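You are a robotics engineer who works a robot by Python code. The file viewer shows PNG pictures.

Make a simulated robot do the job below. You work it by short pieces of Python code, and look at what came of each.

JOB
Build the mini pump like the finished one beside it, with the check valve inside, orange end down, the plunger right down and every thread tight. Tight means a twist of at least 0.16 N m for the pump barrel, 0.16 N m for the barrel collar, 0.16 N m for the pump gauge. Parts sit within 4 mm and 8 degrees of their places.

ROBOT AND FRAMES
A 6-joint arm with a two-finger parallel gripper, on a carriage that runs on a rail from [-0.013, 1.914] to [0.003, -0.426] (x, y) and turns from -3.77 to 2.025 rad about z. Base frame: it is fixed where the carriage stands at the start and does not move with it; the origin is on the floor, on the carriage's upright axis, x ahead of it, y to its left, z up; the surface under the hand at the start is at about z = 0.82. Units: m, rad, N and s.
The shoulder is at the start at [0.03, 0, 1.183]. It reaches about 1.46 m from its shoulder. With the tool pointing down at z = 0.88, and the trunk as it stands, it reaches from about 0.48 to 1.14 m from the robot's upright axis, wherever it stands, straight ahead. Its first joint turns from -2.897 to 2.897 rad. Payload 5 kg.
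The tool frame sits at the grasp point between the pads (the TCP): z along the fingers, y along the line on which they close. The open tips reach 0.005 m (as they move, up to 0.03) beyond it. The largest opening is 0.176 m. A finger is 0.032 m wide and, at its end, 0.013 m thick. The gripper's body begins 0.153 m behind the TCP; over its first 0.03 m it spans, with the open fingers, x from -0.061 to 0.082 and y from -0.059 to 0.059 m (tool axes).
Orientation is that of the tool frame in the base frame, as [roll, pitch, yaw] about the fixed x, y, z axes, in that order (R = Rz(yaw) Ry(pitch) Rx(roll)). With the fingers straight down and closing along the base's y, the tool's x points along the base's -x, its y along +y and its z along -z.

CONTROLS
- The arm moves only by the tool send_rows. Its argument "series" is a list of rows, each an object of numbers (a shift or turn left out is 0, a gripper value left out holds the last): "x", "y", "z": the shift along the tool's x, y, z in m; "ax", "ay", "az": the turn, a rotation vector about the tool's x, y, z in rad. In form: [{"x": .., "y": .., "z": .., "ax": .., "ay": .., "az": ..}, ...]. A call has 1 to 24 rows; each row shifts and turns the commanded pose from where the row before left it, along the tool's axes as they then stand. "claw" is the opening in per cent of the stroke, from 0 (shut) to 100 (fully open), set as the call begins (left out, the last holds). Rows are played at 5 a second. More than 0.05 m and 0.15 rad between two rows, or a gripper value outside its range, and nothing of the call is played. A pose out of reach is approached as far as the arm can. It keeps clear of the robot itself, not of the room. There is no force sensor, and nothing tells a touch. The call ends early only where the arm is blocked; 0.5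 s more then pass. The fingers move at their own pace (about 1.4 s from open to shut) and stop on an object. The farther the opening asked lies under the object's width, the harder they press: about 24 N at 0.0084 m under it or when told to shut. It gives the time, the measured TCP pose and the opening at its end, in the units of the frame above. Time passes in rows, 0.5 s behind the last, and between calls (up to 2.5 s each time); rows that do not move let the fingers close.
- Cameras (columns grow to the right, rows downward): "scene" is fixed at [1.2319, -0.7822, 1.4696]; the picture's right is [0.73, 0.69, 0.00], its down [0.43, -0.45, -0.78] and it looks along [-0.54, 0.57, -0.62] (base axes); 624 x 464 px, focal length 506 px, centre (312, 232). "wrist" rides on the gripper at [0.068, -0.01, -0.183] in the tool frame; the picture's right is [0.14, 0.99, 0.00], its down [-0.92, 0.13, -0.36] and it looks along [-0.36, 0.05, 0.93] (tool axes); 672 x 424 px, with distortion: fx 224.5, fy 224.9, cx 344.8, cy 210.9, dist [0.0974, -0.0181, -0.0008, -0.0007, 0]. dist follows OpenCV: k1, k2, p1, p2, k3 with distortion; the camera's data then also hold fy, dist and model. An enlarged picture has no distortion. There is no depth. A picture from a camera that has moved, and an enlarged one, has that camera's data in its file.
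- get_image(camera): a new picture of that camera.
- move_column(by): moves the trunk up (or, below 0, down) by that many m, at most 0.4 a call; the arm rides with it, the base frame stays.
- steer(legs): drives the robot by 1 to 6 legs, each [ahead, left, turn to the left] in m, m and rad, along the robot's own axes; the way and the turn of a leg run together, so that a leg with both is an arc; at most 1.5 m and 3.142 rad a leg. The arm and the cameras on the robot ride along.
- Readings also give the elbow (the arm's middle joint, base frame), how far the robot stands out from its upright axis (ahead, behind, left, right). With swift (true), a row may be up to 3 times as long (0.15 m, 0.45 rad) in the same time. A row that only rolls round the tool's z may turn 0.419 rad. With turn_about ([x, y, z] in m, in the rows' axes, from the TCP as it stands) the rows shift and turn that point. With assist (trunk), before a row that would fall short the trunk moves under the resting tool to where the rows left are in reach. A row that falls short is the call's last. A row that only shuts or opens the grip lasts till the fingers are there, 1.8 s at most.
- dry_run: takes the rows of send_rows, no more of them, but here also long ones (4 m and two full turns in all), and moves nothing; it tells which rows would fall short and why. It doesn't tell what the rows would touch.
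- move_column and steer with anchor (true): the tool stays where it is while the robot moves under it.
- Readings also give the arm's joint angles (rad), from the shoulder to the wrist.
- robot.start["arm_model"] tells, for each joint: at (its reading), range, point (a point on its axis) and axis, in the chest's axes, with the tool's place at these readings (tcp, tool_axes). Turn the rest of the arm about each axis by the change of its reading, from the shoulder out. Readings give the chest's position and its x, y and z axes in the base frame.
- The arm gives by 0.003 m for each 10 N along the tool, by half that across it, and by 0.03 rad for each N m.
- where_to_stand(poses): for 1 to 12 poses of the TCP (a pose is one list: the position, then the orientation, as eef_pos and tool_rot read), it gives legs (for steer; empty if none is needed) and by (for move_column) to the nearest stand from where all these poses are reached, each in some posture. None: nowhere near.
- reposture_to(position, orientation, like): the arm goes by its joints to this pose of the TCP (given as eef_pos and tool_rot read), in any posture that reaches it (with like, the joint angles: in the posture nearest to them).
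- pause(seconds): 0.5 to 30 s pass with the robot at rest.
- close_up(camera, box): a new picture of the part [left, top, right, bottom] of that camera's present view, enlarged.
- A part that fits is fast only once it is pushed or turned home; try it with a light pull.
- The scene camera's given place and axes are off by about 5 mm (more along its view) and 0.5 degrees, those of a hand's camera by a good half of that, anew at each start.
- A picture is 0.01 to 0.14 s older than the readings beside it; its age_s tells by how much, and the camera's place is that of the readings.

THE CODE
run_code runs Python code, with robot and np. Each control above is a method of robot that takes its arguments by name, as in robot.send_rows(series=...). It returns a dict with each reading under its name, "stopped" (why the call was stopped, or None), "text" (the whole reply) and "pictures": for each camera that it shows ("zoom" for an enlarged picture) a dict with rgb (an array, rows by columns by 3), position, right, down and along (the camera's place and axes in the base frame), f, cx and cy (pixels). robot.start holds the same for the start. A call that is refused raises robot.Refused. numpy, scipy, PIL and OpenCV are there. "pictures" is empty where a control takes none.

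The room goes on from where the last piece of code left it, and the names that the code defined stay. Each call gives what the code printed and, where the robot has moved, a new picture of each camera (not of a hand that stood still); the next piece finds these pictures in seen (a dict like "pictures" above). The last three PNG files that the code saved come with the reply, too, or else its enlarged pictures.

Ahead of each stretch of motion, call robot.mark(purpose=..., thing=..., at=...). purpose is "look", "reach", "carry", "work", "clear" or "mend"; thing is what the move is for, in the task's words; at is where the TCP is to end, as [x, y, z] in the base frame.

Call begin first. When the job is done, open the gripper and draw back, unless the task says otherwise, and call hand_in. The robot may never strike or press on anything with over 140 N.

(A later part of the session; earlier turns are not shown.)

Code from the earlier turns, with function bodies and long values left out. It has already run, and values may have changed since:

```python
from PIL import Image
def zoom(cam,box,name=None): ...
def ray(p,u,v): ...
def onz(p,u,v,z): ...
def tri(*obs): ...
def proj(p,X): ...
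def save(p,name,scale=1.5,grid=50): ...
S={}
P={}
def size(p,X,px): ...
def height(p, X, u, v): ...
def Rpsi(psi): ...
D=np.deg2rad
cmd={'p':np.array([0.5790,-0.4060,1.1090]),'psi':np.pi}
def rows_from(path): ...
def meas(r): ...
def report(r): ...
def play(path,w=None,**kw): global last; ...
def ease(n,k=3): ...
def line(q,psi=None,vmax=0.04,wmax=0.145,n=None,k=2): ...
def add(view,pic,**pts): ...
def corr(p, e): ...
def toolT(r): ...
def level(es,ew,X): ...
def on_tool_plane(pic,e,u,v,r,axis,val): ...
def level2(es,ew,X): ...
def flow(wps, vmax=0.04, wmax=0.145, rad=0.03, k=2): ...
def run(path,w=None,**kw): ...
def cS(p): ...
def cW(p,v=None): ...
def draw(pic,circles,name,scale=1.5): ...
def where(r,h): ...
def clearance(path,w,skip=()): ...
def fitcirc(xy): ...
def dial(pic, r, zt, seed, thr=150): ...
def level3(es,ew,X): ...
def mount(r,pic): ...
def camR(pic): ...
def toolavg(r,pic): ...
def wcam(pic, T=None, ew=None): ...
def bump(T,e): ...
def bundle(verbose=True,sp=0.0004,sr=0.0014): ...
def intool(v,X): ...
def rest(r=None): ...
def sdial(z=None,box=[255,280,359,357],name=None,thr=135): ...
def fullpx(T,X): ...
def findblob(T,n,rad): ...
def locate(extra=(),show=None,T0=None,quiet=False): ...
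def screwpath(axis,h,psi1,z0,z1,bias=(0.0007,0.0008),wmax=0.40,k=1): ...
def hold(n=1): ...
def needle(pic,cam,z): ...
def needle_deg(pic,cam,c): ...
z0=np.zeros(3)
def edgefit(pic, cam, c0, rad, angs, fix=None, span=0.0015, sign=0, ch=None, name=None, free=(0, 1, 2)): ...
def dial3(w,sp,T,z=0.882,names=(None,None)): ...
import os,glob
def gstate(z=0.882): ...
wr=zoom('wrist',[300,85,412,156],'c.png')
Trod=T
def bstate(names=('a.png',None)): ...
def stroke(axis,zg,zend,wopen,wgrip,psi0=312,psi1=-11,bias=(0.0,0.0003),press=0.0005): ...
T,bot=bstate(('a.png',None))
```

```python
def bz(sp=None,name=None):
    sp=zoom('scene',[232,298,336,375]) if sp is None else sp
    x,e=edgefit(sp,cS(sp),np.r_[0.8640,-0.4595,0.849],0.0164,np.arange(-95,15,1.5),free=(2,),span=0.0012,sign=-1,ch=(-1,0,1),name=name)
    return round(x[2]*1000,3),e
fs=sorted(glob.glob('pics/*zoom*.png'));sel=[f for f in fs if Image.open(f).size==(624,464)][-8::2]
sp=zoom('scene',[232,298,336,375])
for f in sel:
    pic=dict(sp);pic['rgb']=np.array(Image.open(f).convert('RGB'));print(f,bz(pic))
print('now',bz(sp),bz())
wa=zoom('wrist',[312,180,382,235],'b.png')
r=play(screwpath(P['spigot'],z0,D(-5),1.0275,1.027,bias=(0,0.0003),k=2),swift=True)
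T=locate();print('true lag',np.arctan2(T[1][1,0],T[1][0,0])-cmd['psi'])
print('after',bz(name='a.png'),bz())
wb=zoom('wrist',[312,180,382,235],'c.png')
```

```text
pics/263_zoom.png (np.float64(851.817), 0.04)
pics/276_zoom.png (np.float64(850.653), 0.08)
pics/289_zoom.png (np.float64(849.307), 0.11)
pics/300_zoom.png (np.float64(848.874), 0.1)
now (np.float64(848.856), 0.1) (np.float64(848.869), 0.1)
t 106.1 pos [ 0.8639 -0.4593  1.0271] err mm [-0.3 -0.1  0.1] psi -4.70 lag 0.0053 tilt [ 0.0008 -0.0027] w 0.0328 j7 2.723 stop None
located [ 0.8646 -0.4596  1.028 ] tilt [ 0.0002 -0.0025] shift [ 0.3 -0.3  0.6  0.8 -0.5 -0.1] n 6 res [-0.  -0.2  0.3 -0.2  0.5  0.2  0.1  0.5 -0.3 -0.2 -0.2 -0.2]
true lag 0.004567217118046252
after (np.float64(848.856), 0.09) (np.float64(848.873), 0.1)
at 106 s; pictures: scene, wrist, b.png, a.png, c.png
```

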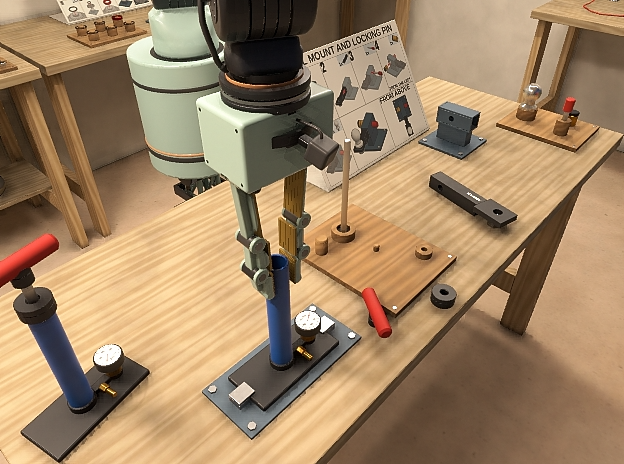

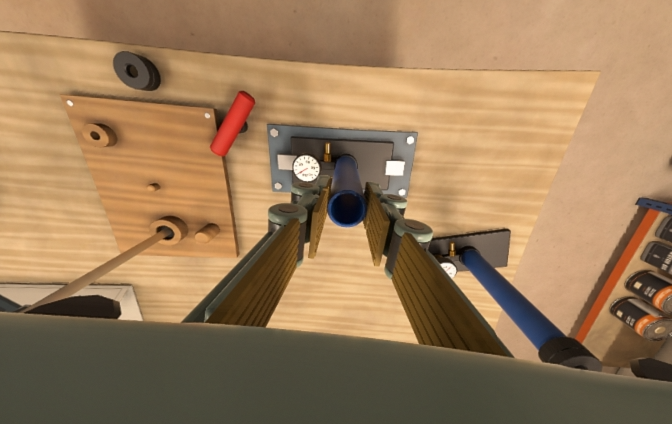

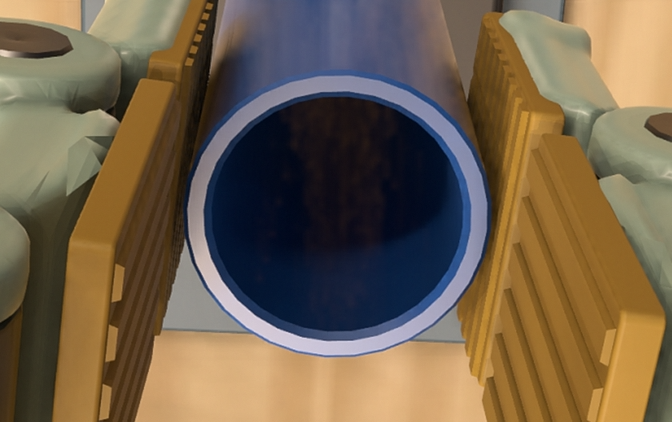

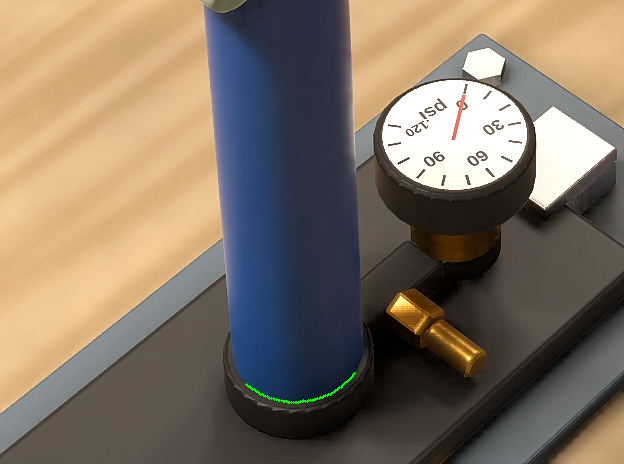

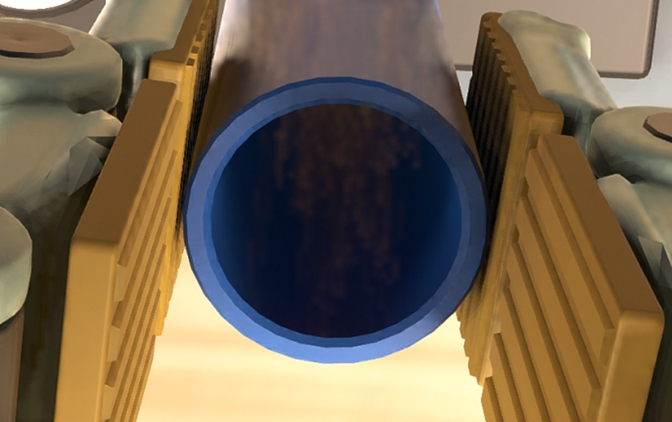

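```python
def yaw(T): return np.arctan2(T[1][1,0],T[1][0,0])
Ta=locate(quiet=True)
robot.mark(purpose='clear',thing='pump barrel',at=[0.864,-0.459,1.10])
r=play(hold(),w=0.046)
Tb=locate(quiet=True);print('spring',yaw(Ta)-yaw(Tb),'N m',(yaw(Ta)-yaw(Tb))/0.03)
sp2=zoom('scene',[222,222,326,299],'a.png')
```

```text
t 106.6 pos [ 0.8639 -0.4592  1.0271] err mm [-0.3 -0.   0.1] psi -4.76 lag 0.0043 tilt [ 0.0008 -0.0027] w 0.0462 j7 2.723 stop None
spring 0.0010601661965501524 N m 0.03533887321833842
at 107 s; pictures: scene, wrist, a.png
```

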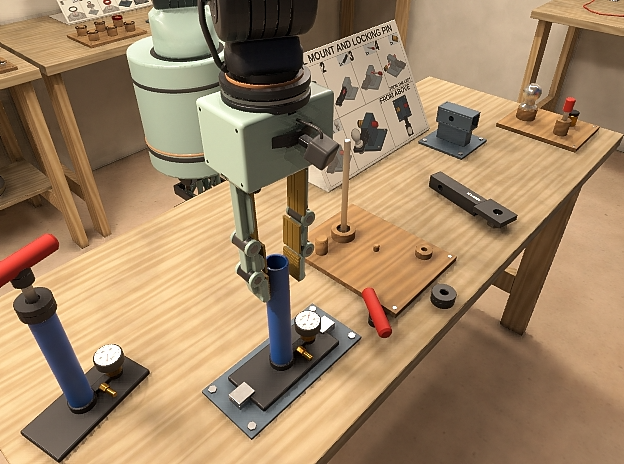

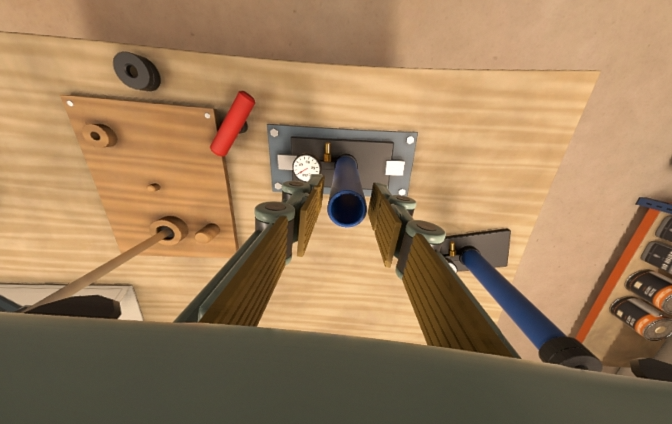

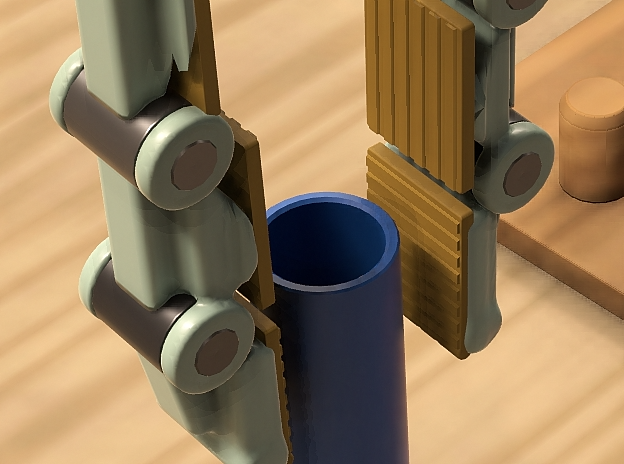

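```python
w=zoom('wrist',[285,160,411,239])
c0=np.array([0.8642,-0.4595,1.039])
xs,e=edgefit(sp2,cS(sp2),c0,0.0164,np.arange(-80,150,4),free=(0,1),span=0.0012);xw,e2=edgefit(w,wcam(w,Tb),c0,0.0164,np.arange(0,360,6),free=(0,1),span=0.0012)
X=tri((cS(sp2),*proj(cS(sp2),xs[:3])),(wcam(w,Tb),*proj(wcam(w,Tb),xw[:3])));print('mouth',X,e,e2);P['mouth']=X[0]
print('rod top',tri((wcam(wr,Trod),356,145),(cS(S['top']),255.5,93)),P['rod'])
print('ring',edgefit(wr,wcam(wr,Trod),np.r_[P['rod'][:2],0.85],0.0225,np.arange(0,360,6),free=(0,1,3),span=0.003))
q=P['rod'];c=cmd['p'].copy()
robot.mark(purpose='reach',thing='plunger',at=[float(q[0]),float(q[1]),1.043])
r=run(flow([([c[0],c[1],1.115],D(0)),([q[0]+0.0008,q[1],1.115],D(35)),([q[0]+0.0008,q[1],1.085],D(35))],rad=0.025))
T=locate();w=zoom('wrist',[292,135,404,215],'b.png');sp=zoom('scene',[295,105,399,182],'a.png');sp2=zoom('scene',[292,195,396,272],'c.png')
```

```text
mouth (array([ 0.8642, -0.4599,  1.0389]), array([0.0005, 0.0005])) 0.19 0.05
rod top (array([ 0.7312, -0.1601,  1.0466]), array([0., 0.])) [ 0.7316 -0.1605  1.0471]
ring (array([ 0.7314, -0.1605,  0.85  ,  0.0239]), 0.08)
t 109.7 pos [ 0.7309 -0.1626  1.0848] err mm [-1.5 -2.1 -0.2] psi 35.18 lag 0.0031 tilt [ 0.0004 -0.0041] w 0.0462 j7 2.304 stop None
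located [ 0.7307 -0.1623  1.0846] tilt [ 0.0008 -0.0027] shift [ 0.2 -0.4 -0.6 -0.1  0.2  0.8] n 5 res [ 0.  -0.4  0.3 -0.2 -0.1 -0.1 -0.1 -0.   0.2  0.5]
at 110 s; pictures: scene, wrist, b.png, a.png, c.png
```

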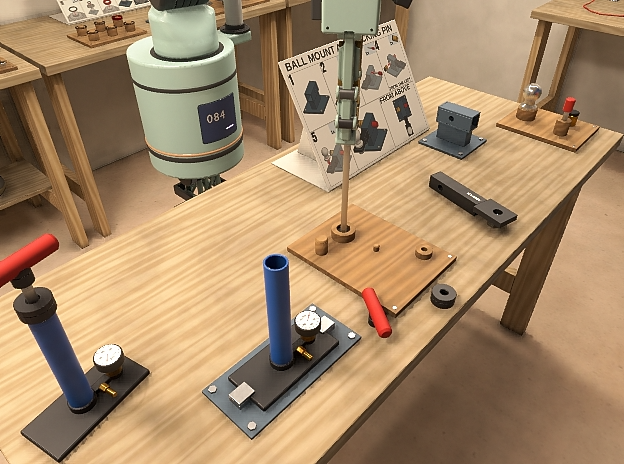

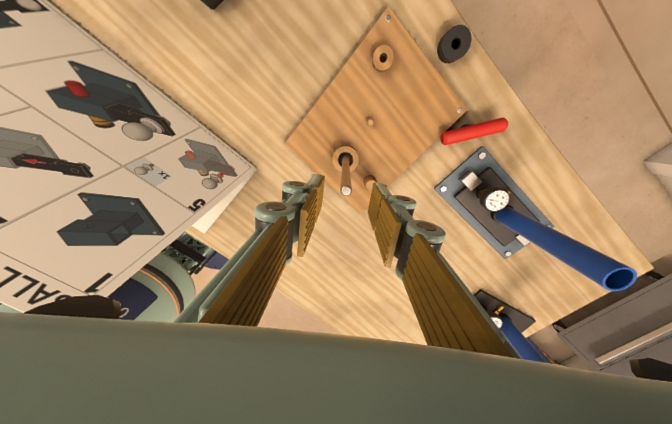

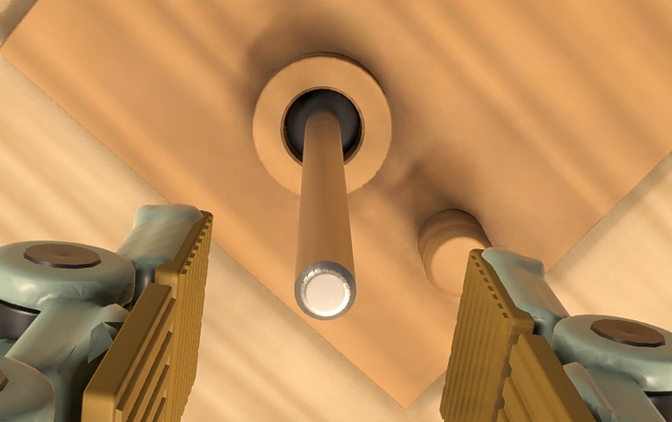

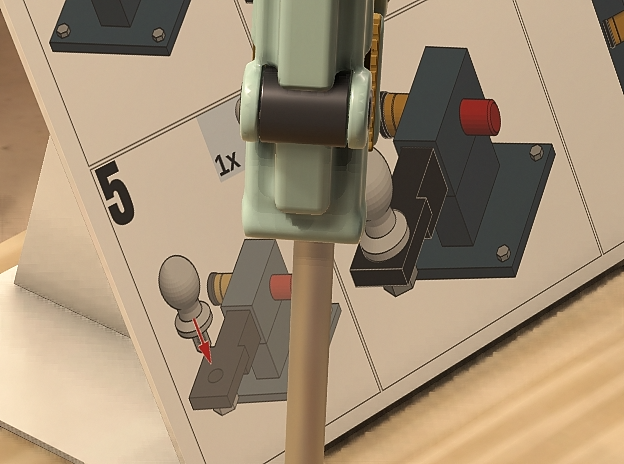

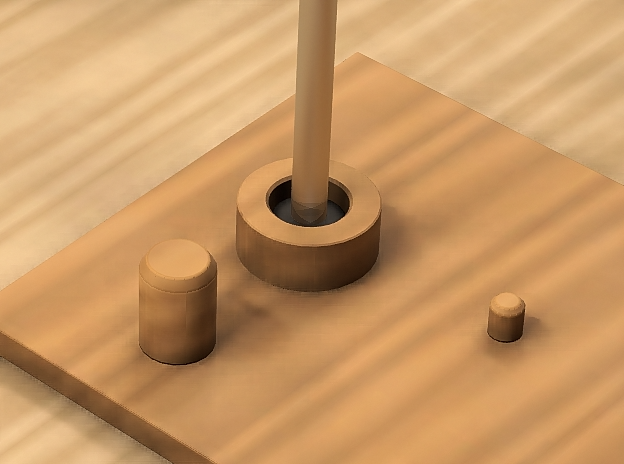

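```python
x=onz(wcam(w,T),326,293,1.047);print('rod top',x)
P['rod']=np.array([0.7314,-0.1603,1.047])
c=cmd['p']+np.r_[(P['rod']-T[0])[:2]*0.85,0]
r=play(line([c[0],c[1],1.042],vmax=0.02),w=0.028)
T=locate();t=T[1].T@(P['rod']-T[0]);print('rod in tool',t)
w=zoom('wrist',[292,160,404,231],'b.png')
if abs(t[0])<0.0012 and abs(t[1])<0.0013:
    r=play(hold(),w=0.002)
    T=locate();t=T[1].T@(P['rod']-T[0]);print('rod in tool',t)
    w=zoom('wrist',[292,140,404,225],'a.png')
```

```text
rod top [ 0.7315 -0.1611  1.047 ]
t 110.9 pos [ 0.7321 -0.1601  1.0435] err mm [-0.9 -1.3  1.5] psi 35.18 lag 0.0031 tilt [ 0.0004 -0.0041] w 0.0282 j7 2.307 stop None
located [ 0.7322 -0.16    1.0425] tilt [ 0.0001 -0.0015] shift [ 0.6  0.1 -0.6  2.1 -0.4  0.3] n 4 res [-0.4 -0.6  0.5 -0.3 -0.2  0.1  0.3  0.3]
rod in tool [-0.0009 -0.0002 -0.0045]
t 111.6 pos [ 0.732  -0.1604  1.0425] err mm [-1.  -1.6  0.5] psi 35.18 lag 0.0031 tilt [ 0.0004 -0.0041] w 0.0119 j7 2.307 stop None
located [ 0.7325 -0.16    1.0418] tilt [ 0.0005 -0.0024] shift [ 0.2  0.1 -0.5  1.5 -0.   0.5] n 4 res [-0.1 -0.7  0.2 -0.  -0.1  0.2  0.1  0.1]
rod in tool [-0.0011 -0.0004 -0.0052]
at 112 s; pictures: scene, wrist, b.png, a.png
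```

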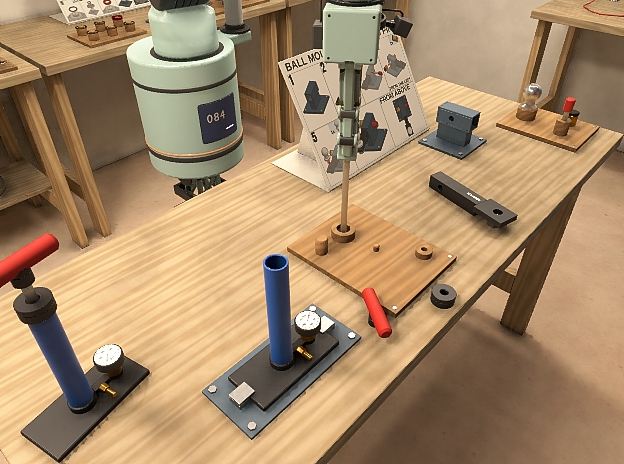

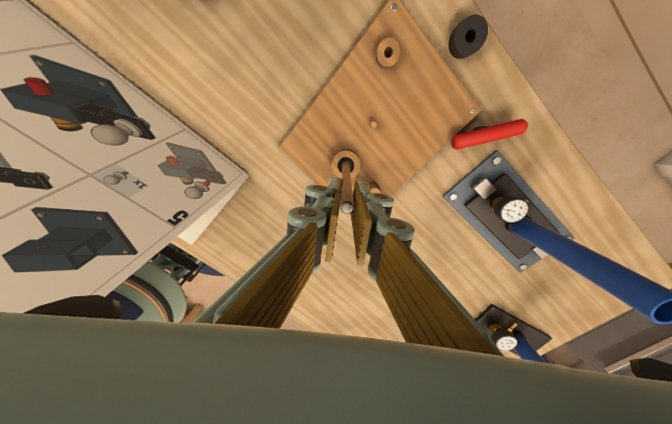

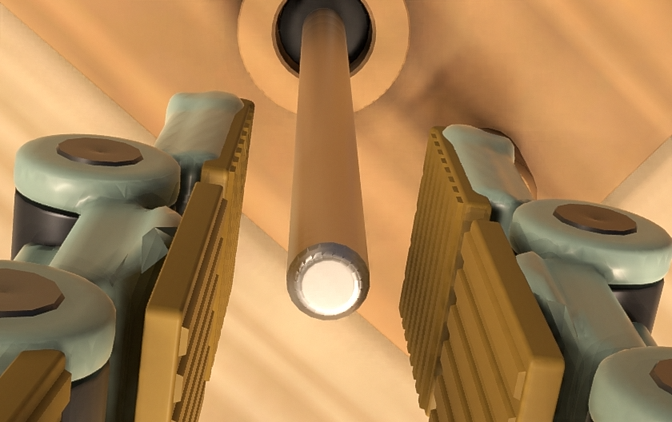

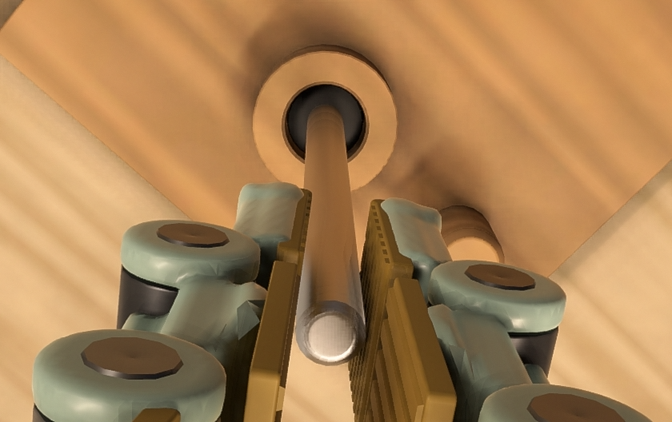

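```python
hp_top=np.array([-0.001,0,-0.005]);hp_bot=np.array([-0.001,0,0.210])
q=P['mouth'];c=cmd['p'].copy()
robot.mark(purpose='carry',thing='plunger',at=[float(q[0]),float(q[1]),1.085])
tgt=q[:2]-(Rpsi(D(49))@hp_bot)[:2]
path=[(c+[0,0,0.006],cmd['psi']),(c+[0,0,0.018],cmd['psi'])]
keep=dict(cmd);cmd['p']=path[-1][0].copy()
path+=flow([([c[0],c[1],1.16],D(35)),([0.83,-0.38,1.29],D(45)),([tgt[0],tgt[1],1.29],D(49)),([tgt[0],tgt[1],1.262],D(49))],vmax=0.035,rad=0.04,k=2)
cmd.update(keep);print(len(path))
r=run(path)
T=locate();w=zoom('wrist',[305,130,389,183],'b.png');sp=zoom('scene',[224,212,328,289],'a.png')
print(T[0]+T[1]@hp_bot)
```

```text
18
t 115.7 pos [ 0.8652 -0.4582  1.2627] err mm [0.4 1.  0.7] psi 48.93 lag -0.0012 tilt [ 0.0013 -0.0025] w 0.0119 j7 1.785 stop None
located [ 0.8656 -0.4585  1.2622] tilt [ 0.004 -0.002] shift [ 0.3 -0.1 -0.  -0.2 -0.8 -0.1] n 4 res [ 0.1 -0.1  0.2 -0.1  0.1  0.3 -0.  -0.2]
[ 0.8658 -0.4597  1.0522]
at 116 s; pictures: scene, wrist, b.png, a.png
```

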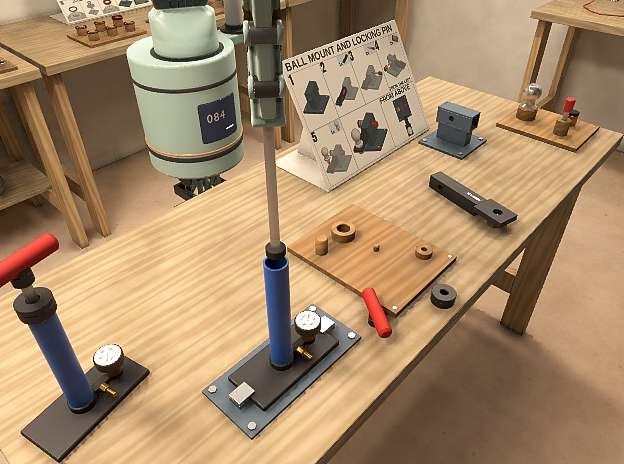

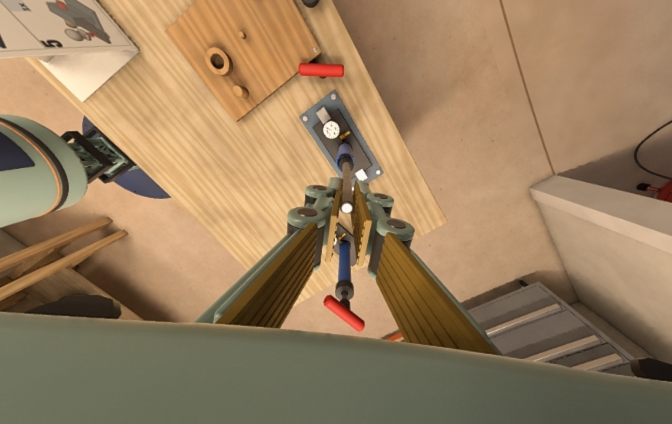

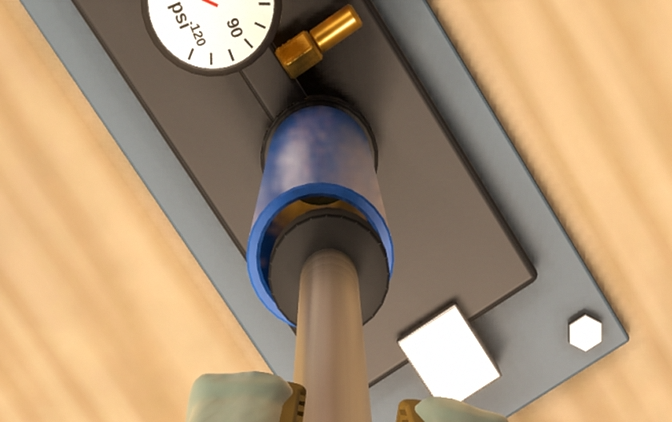

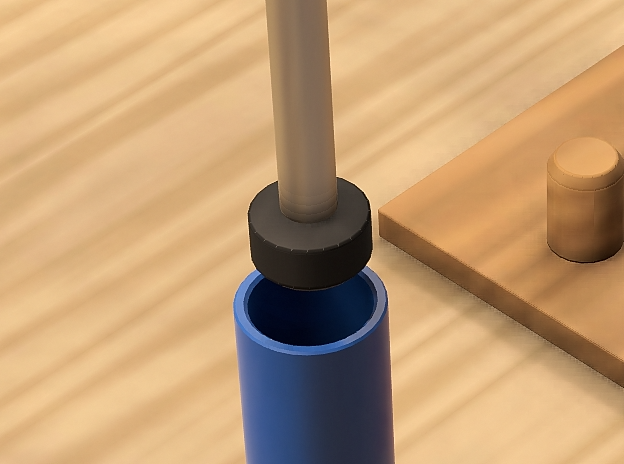

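```python
def circ2(sp,w,T,c0,rad,angs_s,angs_w,span=0.0015,names=(None,None),free=(0,1,3),**kw):
    xs,e=edgefit(sp,cS(sp),c0,rad,angs_s,free=free,span=span,name=names[0],**kw);xw,e2=edgefit(w,wcam(w,T),c0,rad,angs_w,free=free,span=span,name=names[1],**kw)
    X,rs=tri((cS(sp),*proj(cS(sp),xs[:3])),(wcam(w,T),*proj(wcam(w,T),xw[:3])));print(X,np.round(rs*1000,2),'r',round(xs[3],4),round(xw[3],4),e,e2);return X
X,_=tri((cS(sp),309.5,214),(wcam(w,T),329,273));print('piston top',X,size(cS(sp),X,124))
Xm=circ2(sp,w,T,P['mouth'],0.0164,np.arange(-150,60,5),np.arange(-30,200,5),names=('a.png','b.png'),free=(0,1))
print('piston bottom z',height(cS(sp),X,311,253))
```

```text
piston top [ 0.8658 -0.4598  1.0637] 0.025717688623712254
[ 0.8637 -0.4595  1.0378] [0.16 0.16] r 0.0164 0.0164 0.09 0.04
piston bottom z 1.0531134533194444
at 116 s; pictures: a.png, b.png
```

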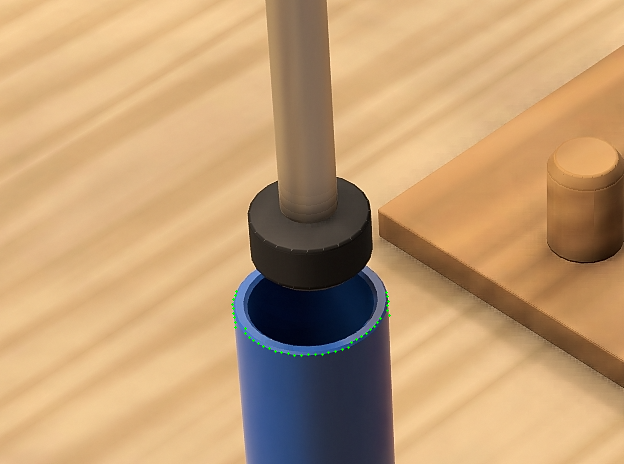

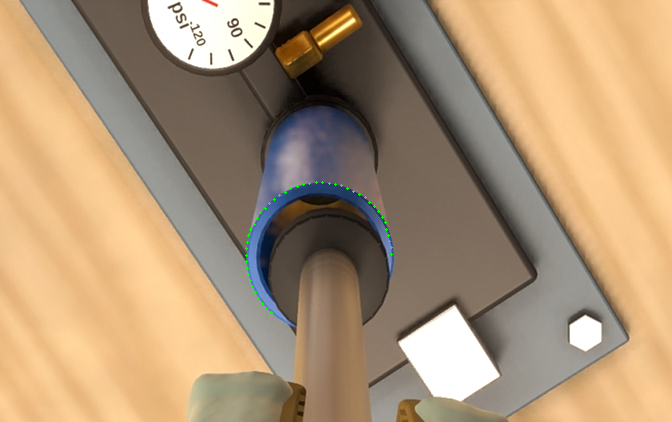

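```python
hp_p=T[1].T@(X-T[0]);print(hp_p)
r=play(line(cmd['p']+[-0.0019,0.0003,-0.011],n=3))
T=locate();w=zoom('wrist',[305,130,389,183],'b.png');sp=zoom('scene',[224,212,328,289],'a.png')
Xp=T[0]+T[1]@hp_p;print('piston',Xp,'px',proj(cS(sp),Xp))
e=np.array([0.8639,-0.4595])-Xp[:2];print('err',e)
```

```text
[-0.001   0.0001  0.1985]
t 116.6 pos [ 0.8636 -0.461   1.2523] err mm [ 0.7 -2.1  1.3] psi 48.93 lag -0.0012 tilt [ 0.0019 -0.0003] w 0.0119 j7 1.784 stop None
located [ 0.8637 -0.4597  1.2523] tilt [0.0026 0.001 ] shift [ 0.2  0.6  0.   1.5 -0.4  0.3] n 4 res [ 0.2 -0.2  0.2 -0.4 -0.2  0.1 -0.3 -0.1]
piston [ 0.8636 -0.4603  1.0538] px [304.0263 246.8553]
err [0.0003 0.0008]
at 117 s; pictures: scene, wrist, b.png, a.png
```

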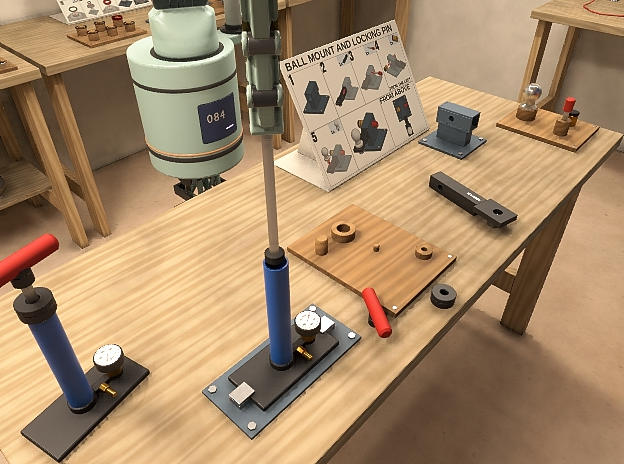

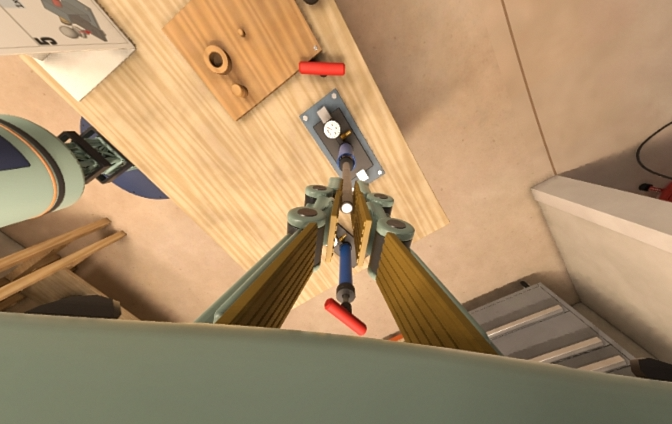

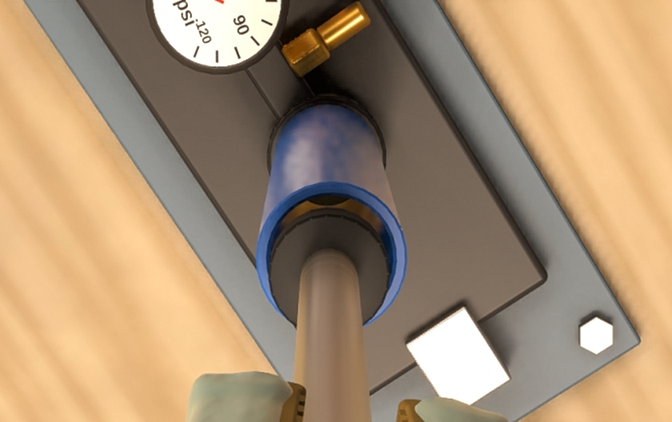

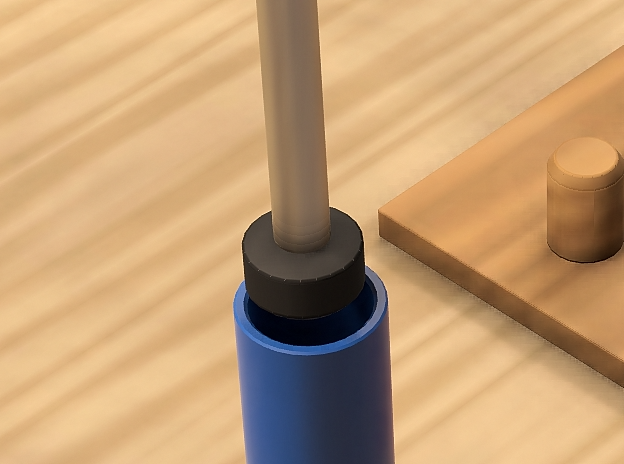

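```python
c=cmd['p']+[0.0003,0.0007,0]
r=play([(c+[0,0,-0.002],cmd['psi']),(c+[0,0,-0.006],cmd['psi']),(c+[0,0,-0.011],cmd['psi']),(c+[0,0,-0.016],cmd['psi'])])
sp=zoom('scene',[224,212,328,289],'a.png');w=zoom('wrist',[292,140,404,225],'b.png')
T=locate();print(T[0]-cmd['p'])
```

```text
t 117.8 pos [ 0.8628 -0.46    1.236 ] err mm [-0.4 -1.8  1. ] psi 48.93 lag -0.0012 tilt [ 0.0019 -0.0003] w 0.0119 j7 1.784 stop None
located [ 0.8634 -0.4595  1.2359] tilt [0.0039 0.001 ] shift [ 0.9  0.6 -0.   1.3 -1.9 -0.3] n 4 res [ 0.  -0.3  0.2 -0.4  0.1  0.1  0.  -0.2]
[ 0.0002 -0.0013  0.0009]
at 118 s; pictures: scene, wrist, a.png, b.png
```

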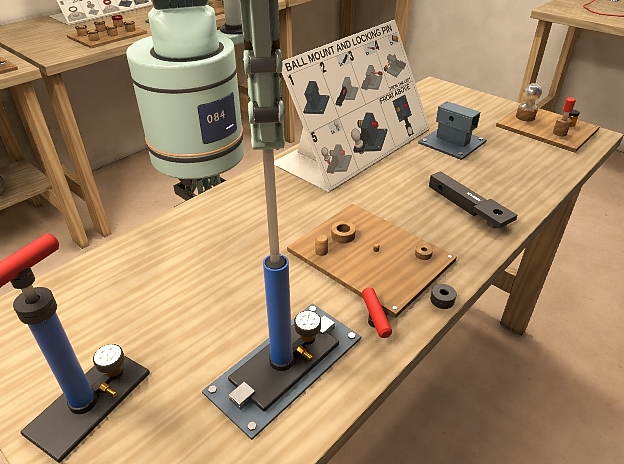

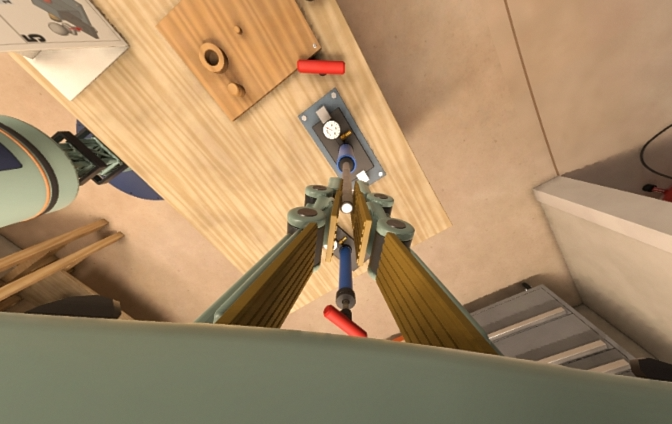

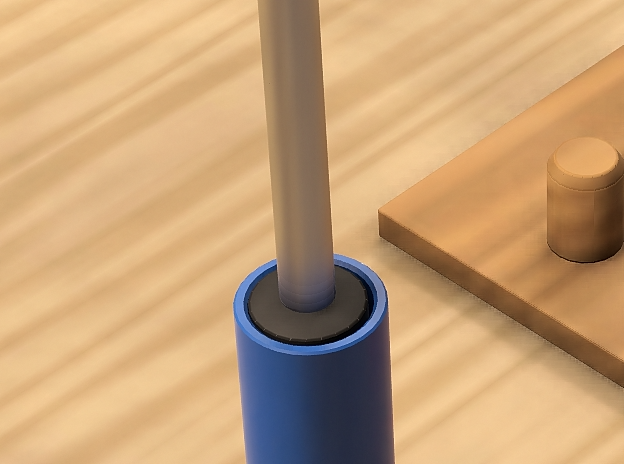

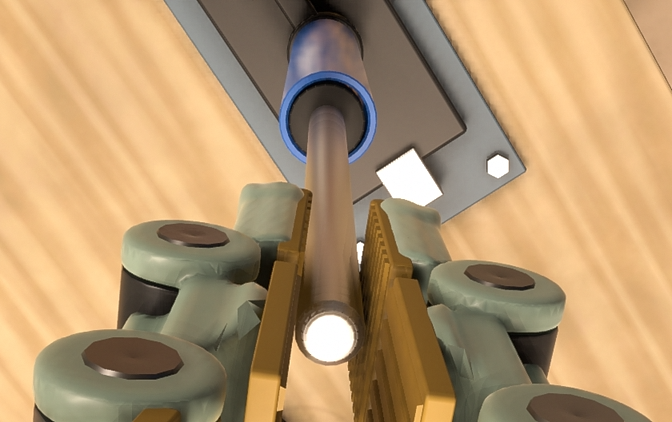

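```python
robot.mark(purpose='work',thing='plunger',at=[0.865,-0.459,1.083])
path=line([0.8648,-0.4582,1.094],vmax=0.02)
path+=[(np.array([0.8648,-0.4582,z]),cmd['psi']) for z in (1.089,1.085,1.081)]
r=play(path)
T=locate();sp=zoom('scene',[224,200,328,277],'a.png');w=zoom('wrist',[292,140,404,225],'b.png')
print(T[0]-cmd['p'])
```

```text
t 120.5 pos [ 0.8636 -0.4578  1.0833] err mm [-1.2  0.4  2.3] psi 48.93 lag -0.0012 tilt [ 0.0026 -0.0009] w 0.0119 j7 1.784 stop None
located [ 0.8643 -0.4581  1.0838] tilt [ 0.0046 -0.0008] shift [ 0.7 -0.1  0.3  0.2 -1.1  0.2] n 4 res [ 0.4  0.   0.4  0.   0.   0.5 -0.3 -0.6]
[-0.0005  0.0001  0.0028]
at 121 s; pictures: scene, wrist, a.png, b.png
```

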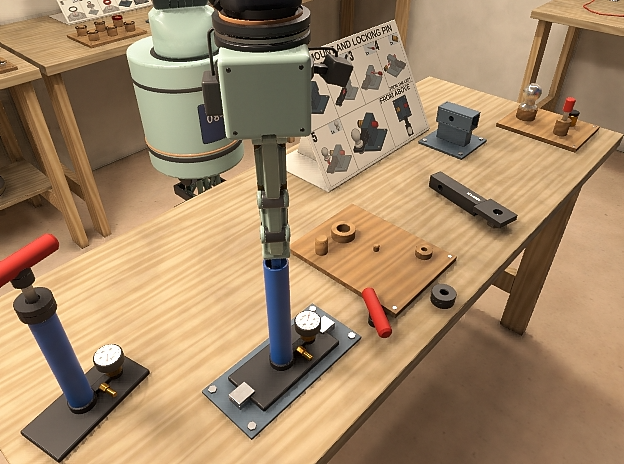

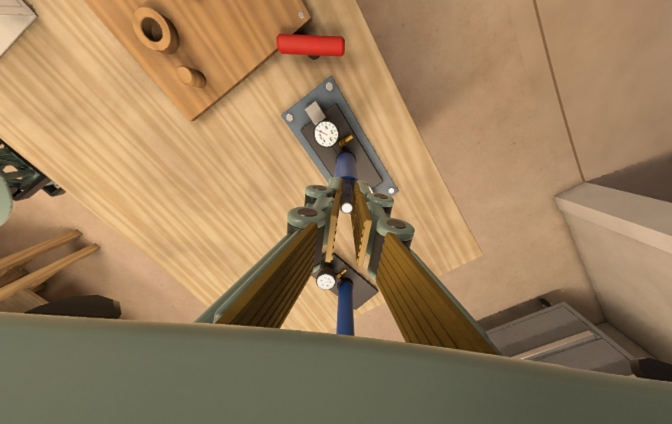

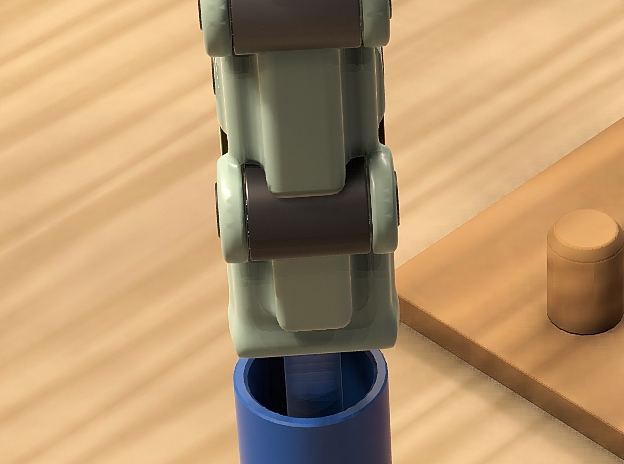

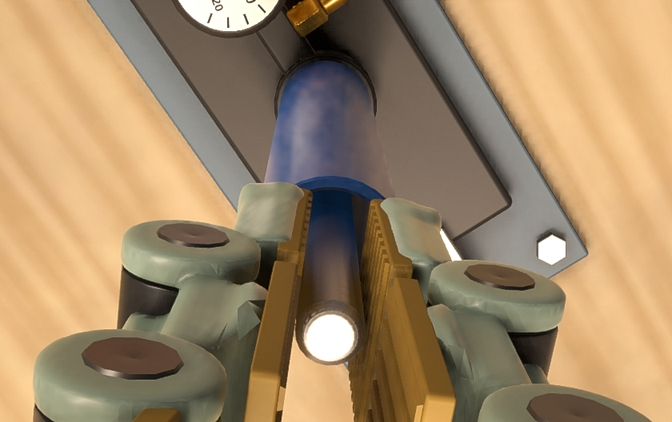

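```python
c=cmd['p'].copy();q=P['collar']
robot.mark(purpose='clear',thing='plunger',at=[float(c[0]),float(c[1]),1.14])
r=play(hold(),w=0.060)
OBST={'barrel':(P['mouth'].copy(),0.0165),'rod':(np.array([0.8642,-0.4595,1.089]),0.006)}
path=flow([([c[0],c[1],1.15],D(55)),([0.905,-0.35,1.14],D(95)),([q[0]+0.0005,q[1]+0.0005,0.96],D(170)),([q[0]+0.0005,q[1]+0.0005,0.89],D(180))],rad=0.04)
print(len(path),clearance(path,0.06,),clearance(path[4:],0.06))
robot.mark(purpose='reach',thing='barrel collar',at=[float(q[0]),float(q[1]),0.851])
r=run(path)
T=locate();w=zoom('wrist',[285,140,411,219]);sp=zoom('scene',[224,190,328,267],'a.png')
x,e=edgefit(w,wcam(w,T),P['collar'],0.0085,np.arange(0,360,6),free=(0,1,3),name='b.png',span=0.001);print(x,e,P['collar'],'in tool',T[1].T@(x[:3]-T[0]))
```

```text
t 121.6 pos [ 0.8635 -0.4603  1.0822] err mm [-1.3 -2.1  1.2] psi 48.93 lag -0.0012 tilt [ 0.0026 -0.0009] w 0.0604 j7 1.784 stop None
19 {'barrel': 15, 'rod': -6} {'barrel': 28, 'rod': -6}
t 126.2 pos [ 0.9675 -0.1664  0.891 ] err mm [-1.   0.7  1. ] psi 179.97 lag -0.0006 tilt [-0.001  -0.0016] w 0.0604 j7 -0.175 stop None
located [ 0.9683 -0.1667  0.892 ] tilt [-0.0008 -0.0026] shift [ 0.1 -0.1  0.7 -0.6  0.2 -0.3] n 3 res [-0.3 -0.4  0.2  0.7  0.1 -0.1]
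[ 0.9679 -0.1677  0.8414  0.0083] 0.04 [ 0.968  -0.1676  0.8414] in tool [ 0.0003 -0.0009  0.0506]
at 126 s; pictures: scene, wrist, a.png, b.png
```

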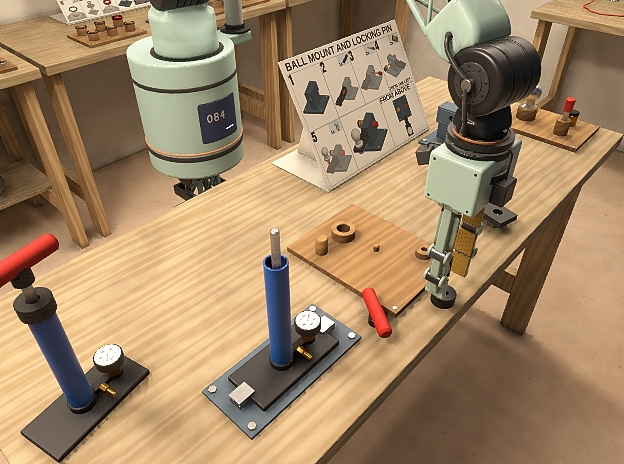

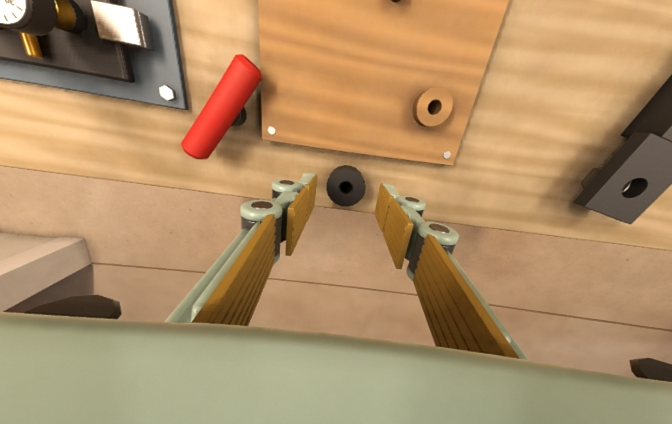

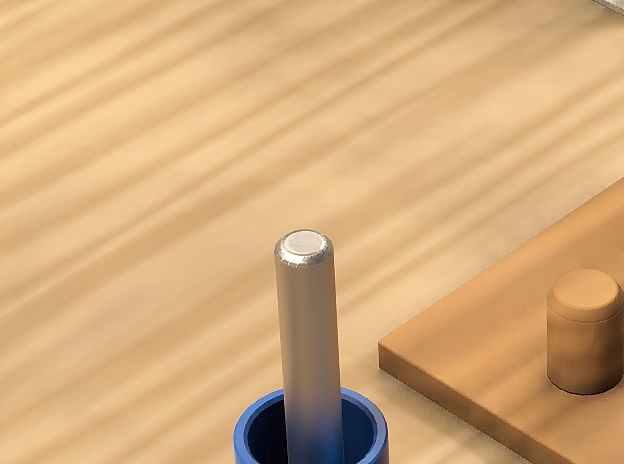

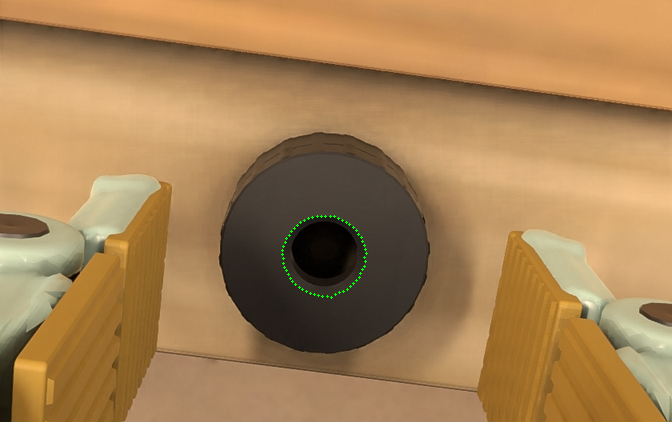

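```python
wh=zoom('wrist',[150,45,300,165],'c.png');Th=T;srod=sp
print('rod top z on axis',height(cS(sp),P['mouth'],303.5,243))
r=play(line(cmd['p']+[-0.0003,-0.0008,-0.0405],vmax=0.018))
T=locate();w=zoom('wrist',[285,160,411,239])
x,e=edgefit(w,wcam(w,T),P['collar'],0.0083,np.arange(0,360,6),free=(0,1,3),name='b.png',span=0.001);t=T[1].T@(x[:3]-T[0]);print(x,e,'in tool',t)
if abs(t[0])<0.0011 and abs(t[1])<0.0015:
    r=play(hold(),w=0.032)
    T=locate();w=zoom('wrist',[285,160,411,239])
    x,e=edgefit(w,wcam(w,T),P['collar'],0.0083,np.arange(0,360,6),free=(0,1,3),name='a.png',span=0.0012);t=T[1].T@(x[:3]-T[0]);print(x,e,'in tool',t)
```

```text
rod top z on axis 1.0900742012076527
t 127.3 pos [ 0.9663 -0.17    0.8505] err mm [-1.9 -2.1  1. ] psi 179.97 lag -0.0006 tilt [-0.003  -0.0016] w 0.0604 j7 -0.176 stop None
located [ 0.9676 -0.1687  0.8508] tilt [-0.0027 -0.0018] shift [ 0.7  0.7  0.4 -0.5  0.1 -0.7] n 3 res [-0.2 -0.6  0.4  1.  -0.  -0. ]
[ 0.968  -0.1677  0.8414  0.0083] 0.03 in tool [-0.0004  0.001   0.0094]
t 128.1 pos [ 0.9661 -0.1702  0.8507] err mm [-2.1 -2.3  1.2] psi 179.97 lag -0.0006 tilt [-0.003  -0.0016] w 0.0415 j7 -0.176 stop None
located [ 0.9677 -0.169   0.8504] tilt [-0.0022 -0.002 ] shift [ 0.9  0.6 -0.2 -0.6 -0.  -0.5] n 3 res [-0.2 -0.5  0.6  0.9 -0.2 -0.1]
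[ 0.968  -0.1689  0.8414  0.0083] 0.02 in tool [-0.0004  0.0001  0.009 ]
at 128 s; pictures: scene, wrist, c.png, b.png, a.png
```

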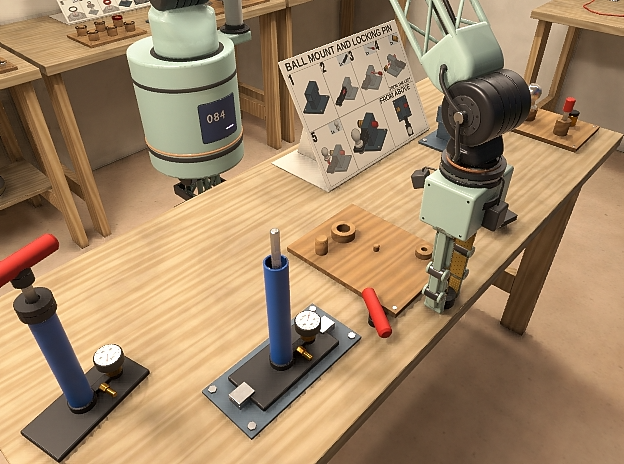

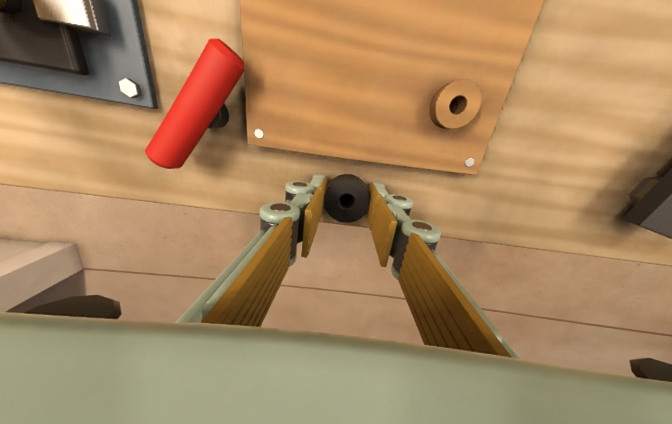

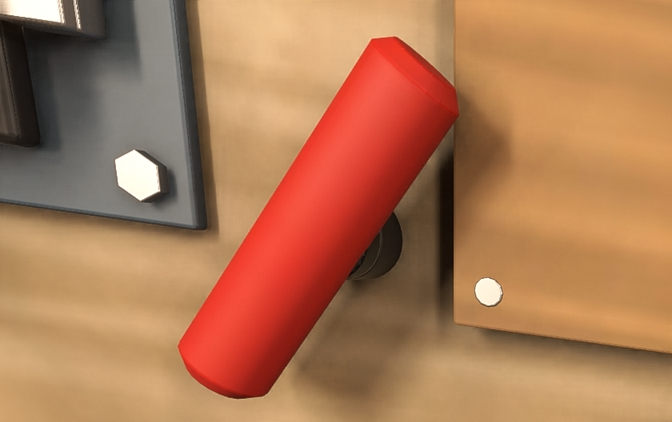

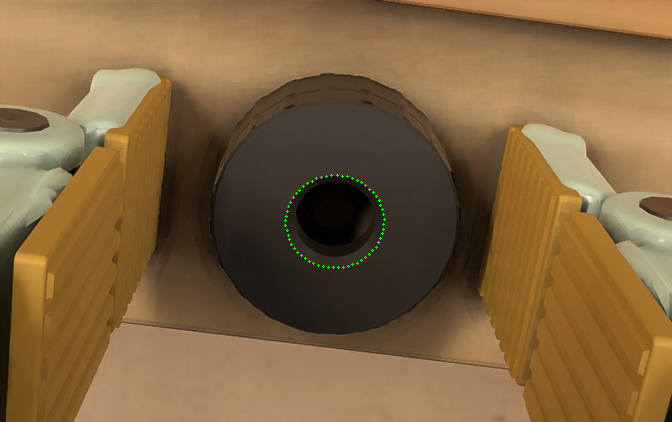

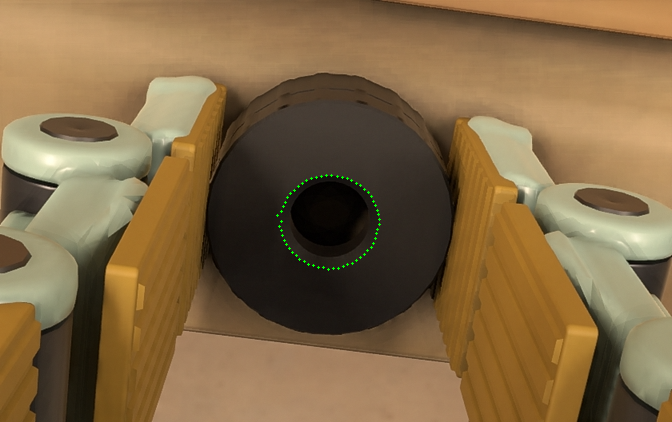

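```python
hc=np.array([-0.0004,0.0001,0.009])
c=cmd['p'].copy();AX=np.array([0.8640,-0.4596])
robot.mark(purpose='carry',thing='barrel collar',at=[0.864,-0.4596,1.061])
tg=AX-(Rpsi(D(312))@hc)[:2]+[0.0003,0.0003]
path=flow([([c[0],c[1],0.95],D(190)),([0.895,-0.375,1.155],D(280)),([tg[0],tg[1],1.155],D(308)),([tg[0],tg[1],1.126],D(312))],rad=0.035)
print(len(path))
r=run(path)
T=locate();w=zoom('wrist',[285,160,411,239],'b.png');sp=zoom('scene',[224,190,328,267],'a.png')
```

```text
20
t 132.6 pos [ 0.8651 -0.4597  1.1268] err mm [ 0.5 -0.2  0.8] psi 311.93 lag -0.0012 tilt [-0.0018  0.0011] w 0.0415 j7 -2.808 stop None
located [ 0.8649 -0.4603  1.126 ] tilt [-0.001  0.001] shift [ 0.2  0.1 -0.7 -0.4 -0.2  0.4] n 5 res [-0.5 -0.  -0.3  0.   0.4  0.   0.1 -0.1  0.3 -0.2]
at 133 s; pictures: scene, wrist, b.png, a.png
```

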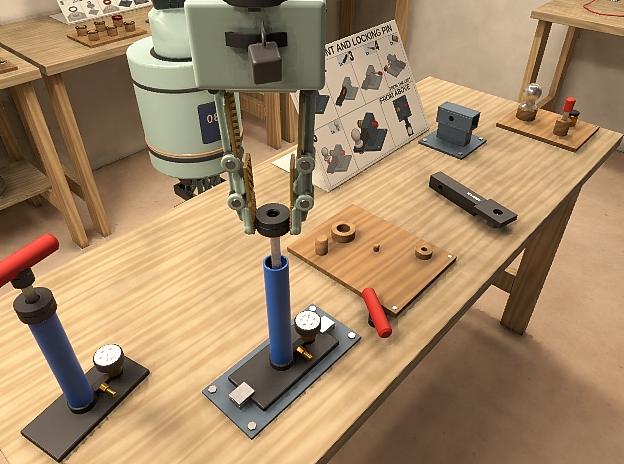

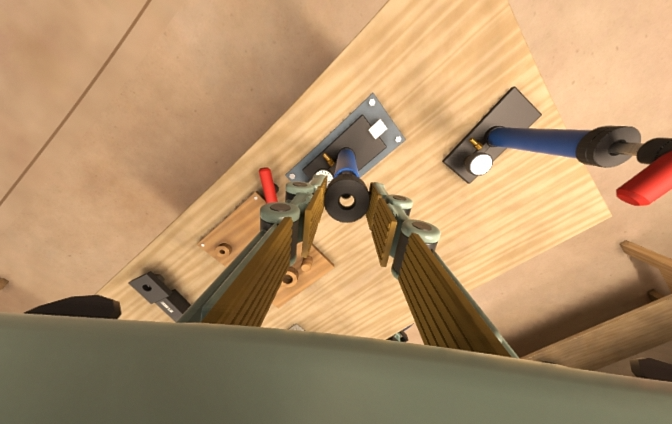

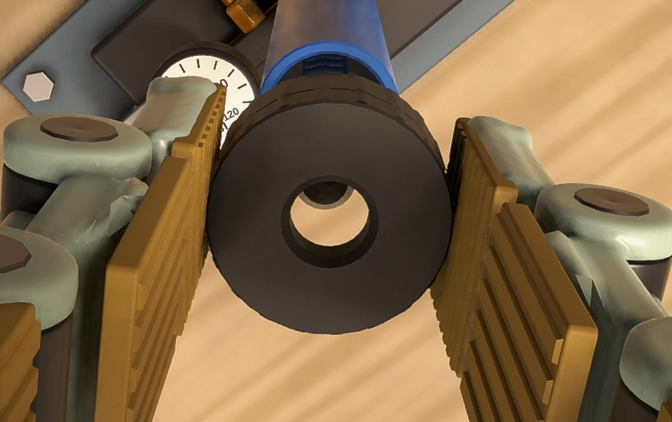

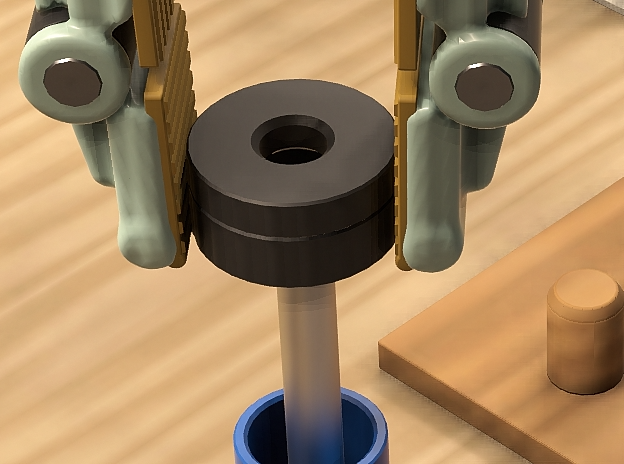

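```python
Xc=T[0]+T[1]@hc
Xc=circ2(sp,w,T,Xc,0.0083,np.arange(0,360,6),np.arange(0,360,6),span=0.001)
print('pred',T[0]+T[1]@hc)
xr,e=edgefit(w,wcam(w,T),np.r_[AX,1.087],0.006,np.arange(85,180,4),free=(0,1),span=0.0015,sign=1,name='a.png');print(xr,e)
for z in (1.088,1.089,1.090): print(onz(cS(srod),303.5,243,z))
whr=zoom('wrist',[570,105,672,215],'b.png');Thr=T
```

```text
[ 0.8644 -0.46    1.1164] [0.12 0.12] r 0.0083 0.0083 0.06 0.02
pred [ 0.8646 -0.46    1.117 ]
[ 0.8643 -0.4592  1.087   0.006 ] 0.12
[ 0.8628 -0.4575  1.088 ]
[ 0.8638 -0.4583  1.089 ]
[ 0.8647 -0.4592  1.09  ]
at 133 s; pictures: a.png, b.png
```

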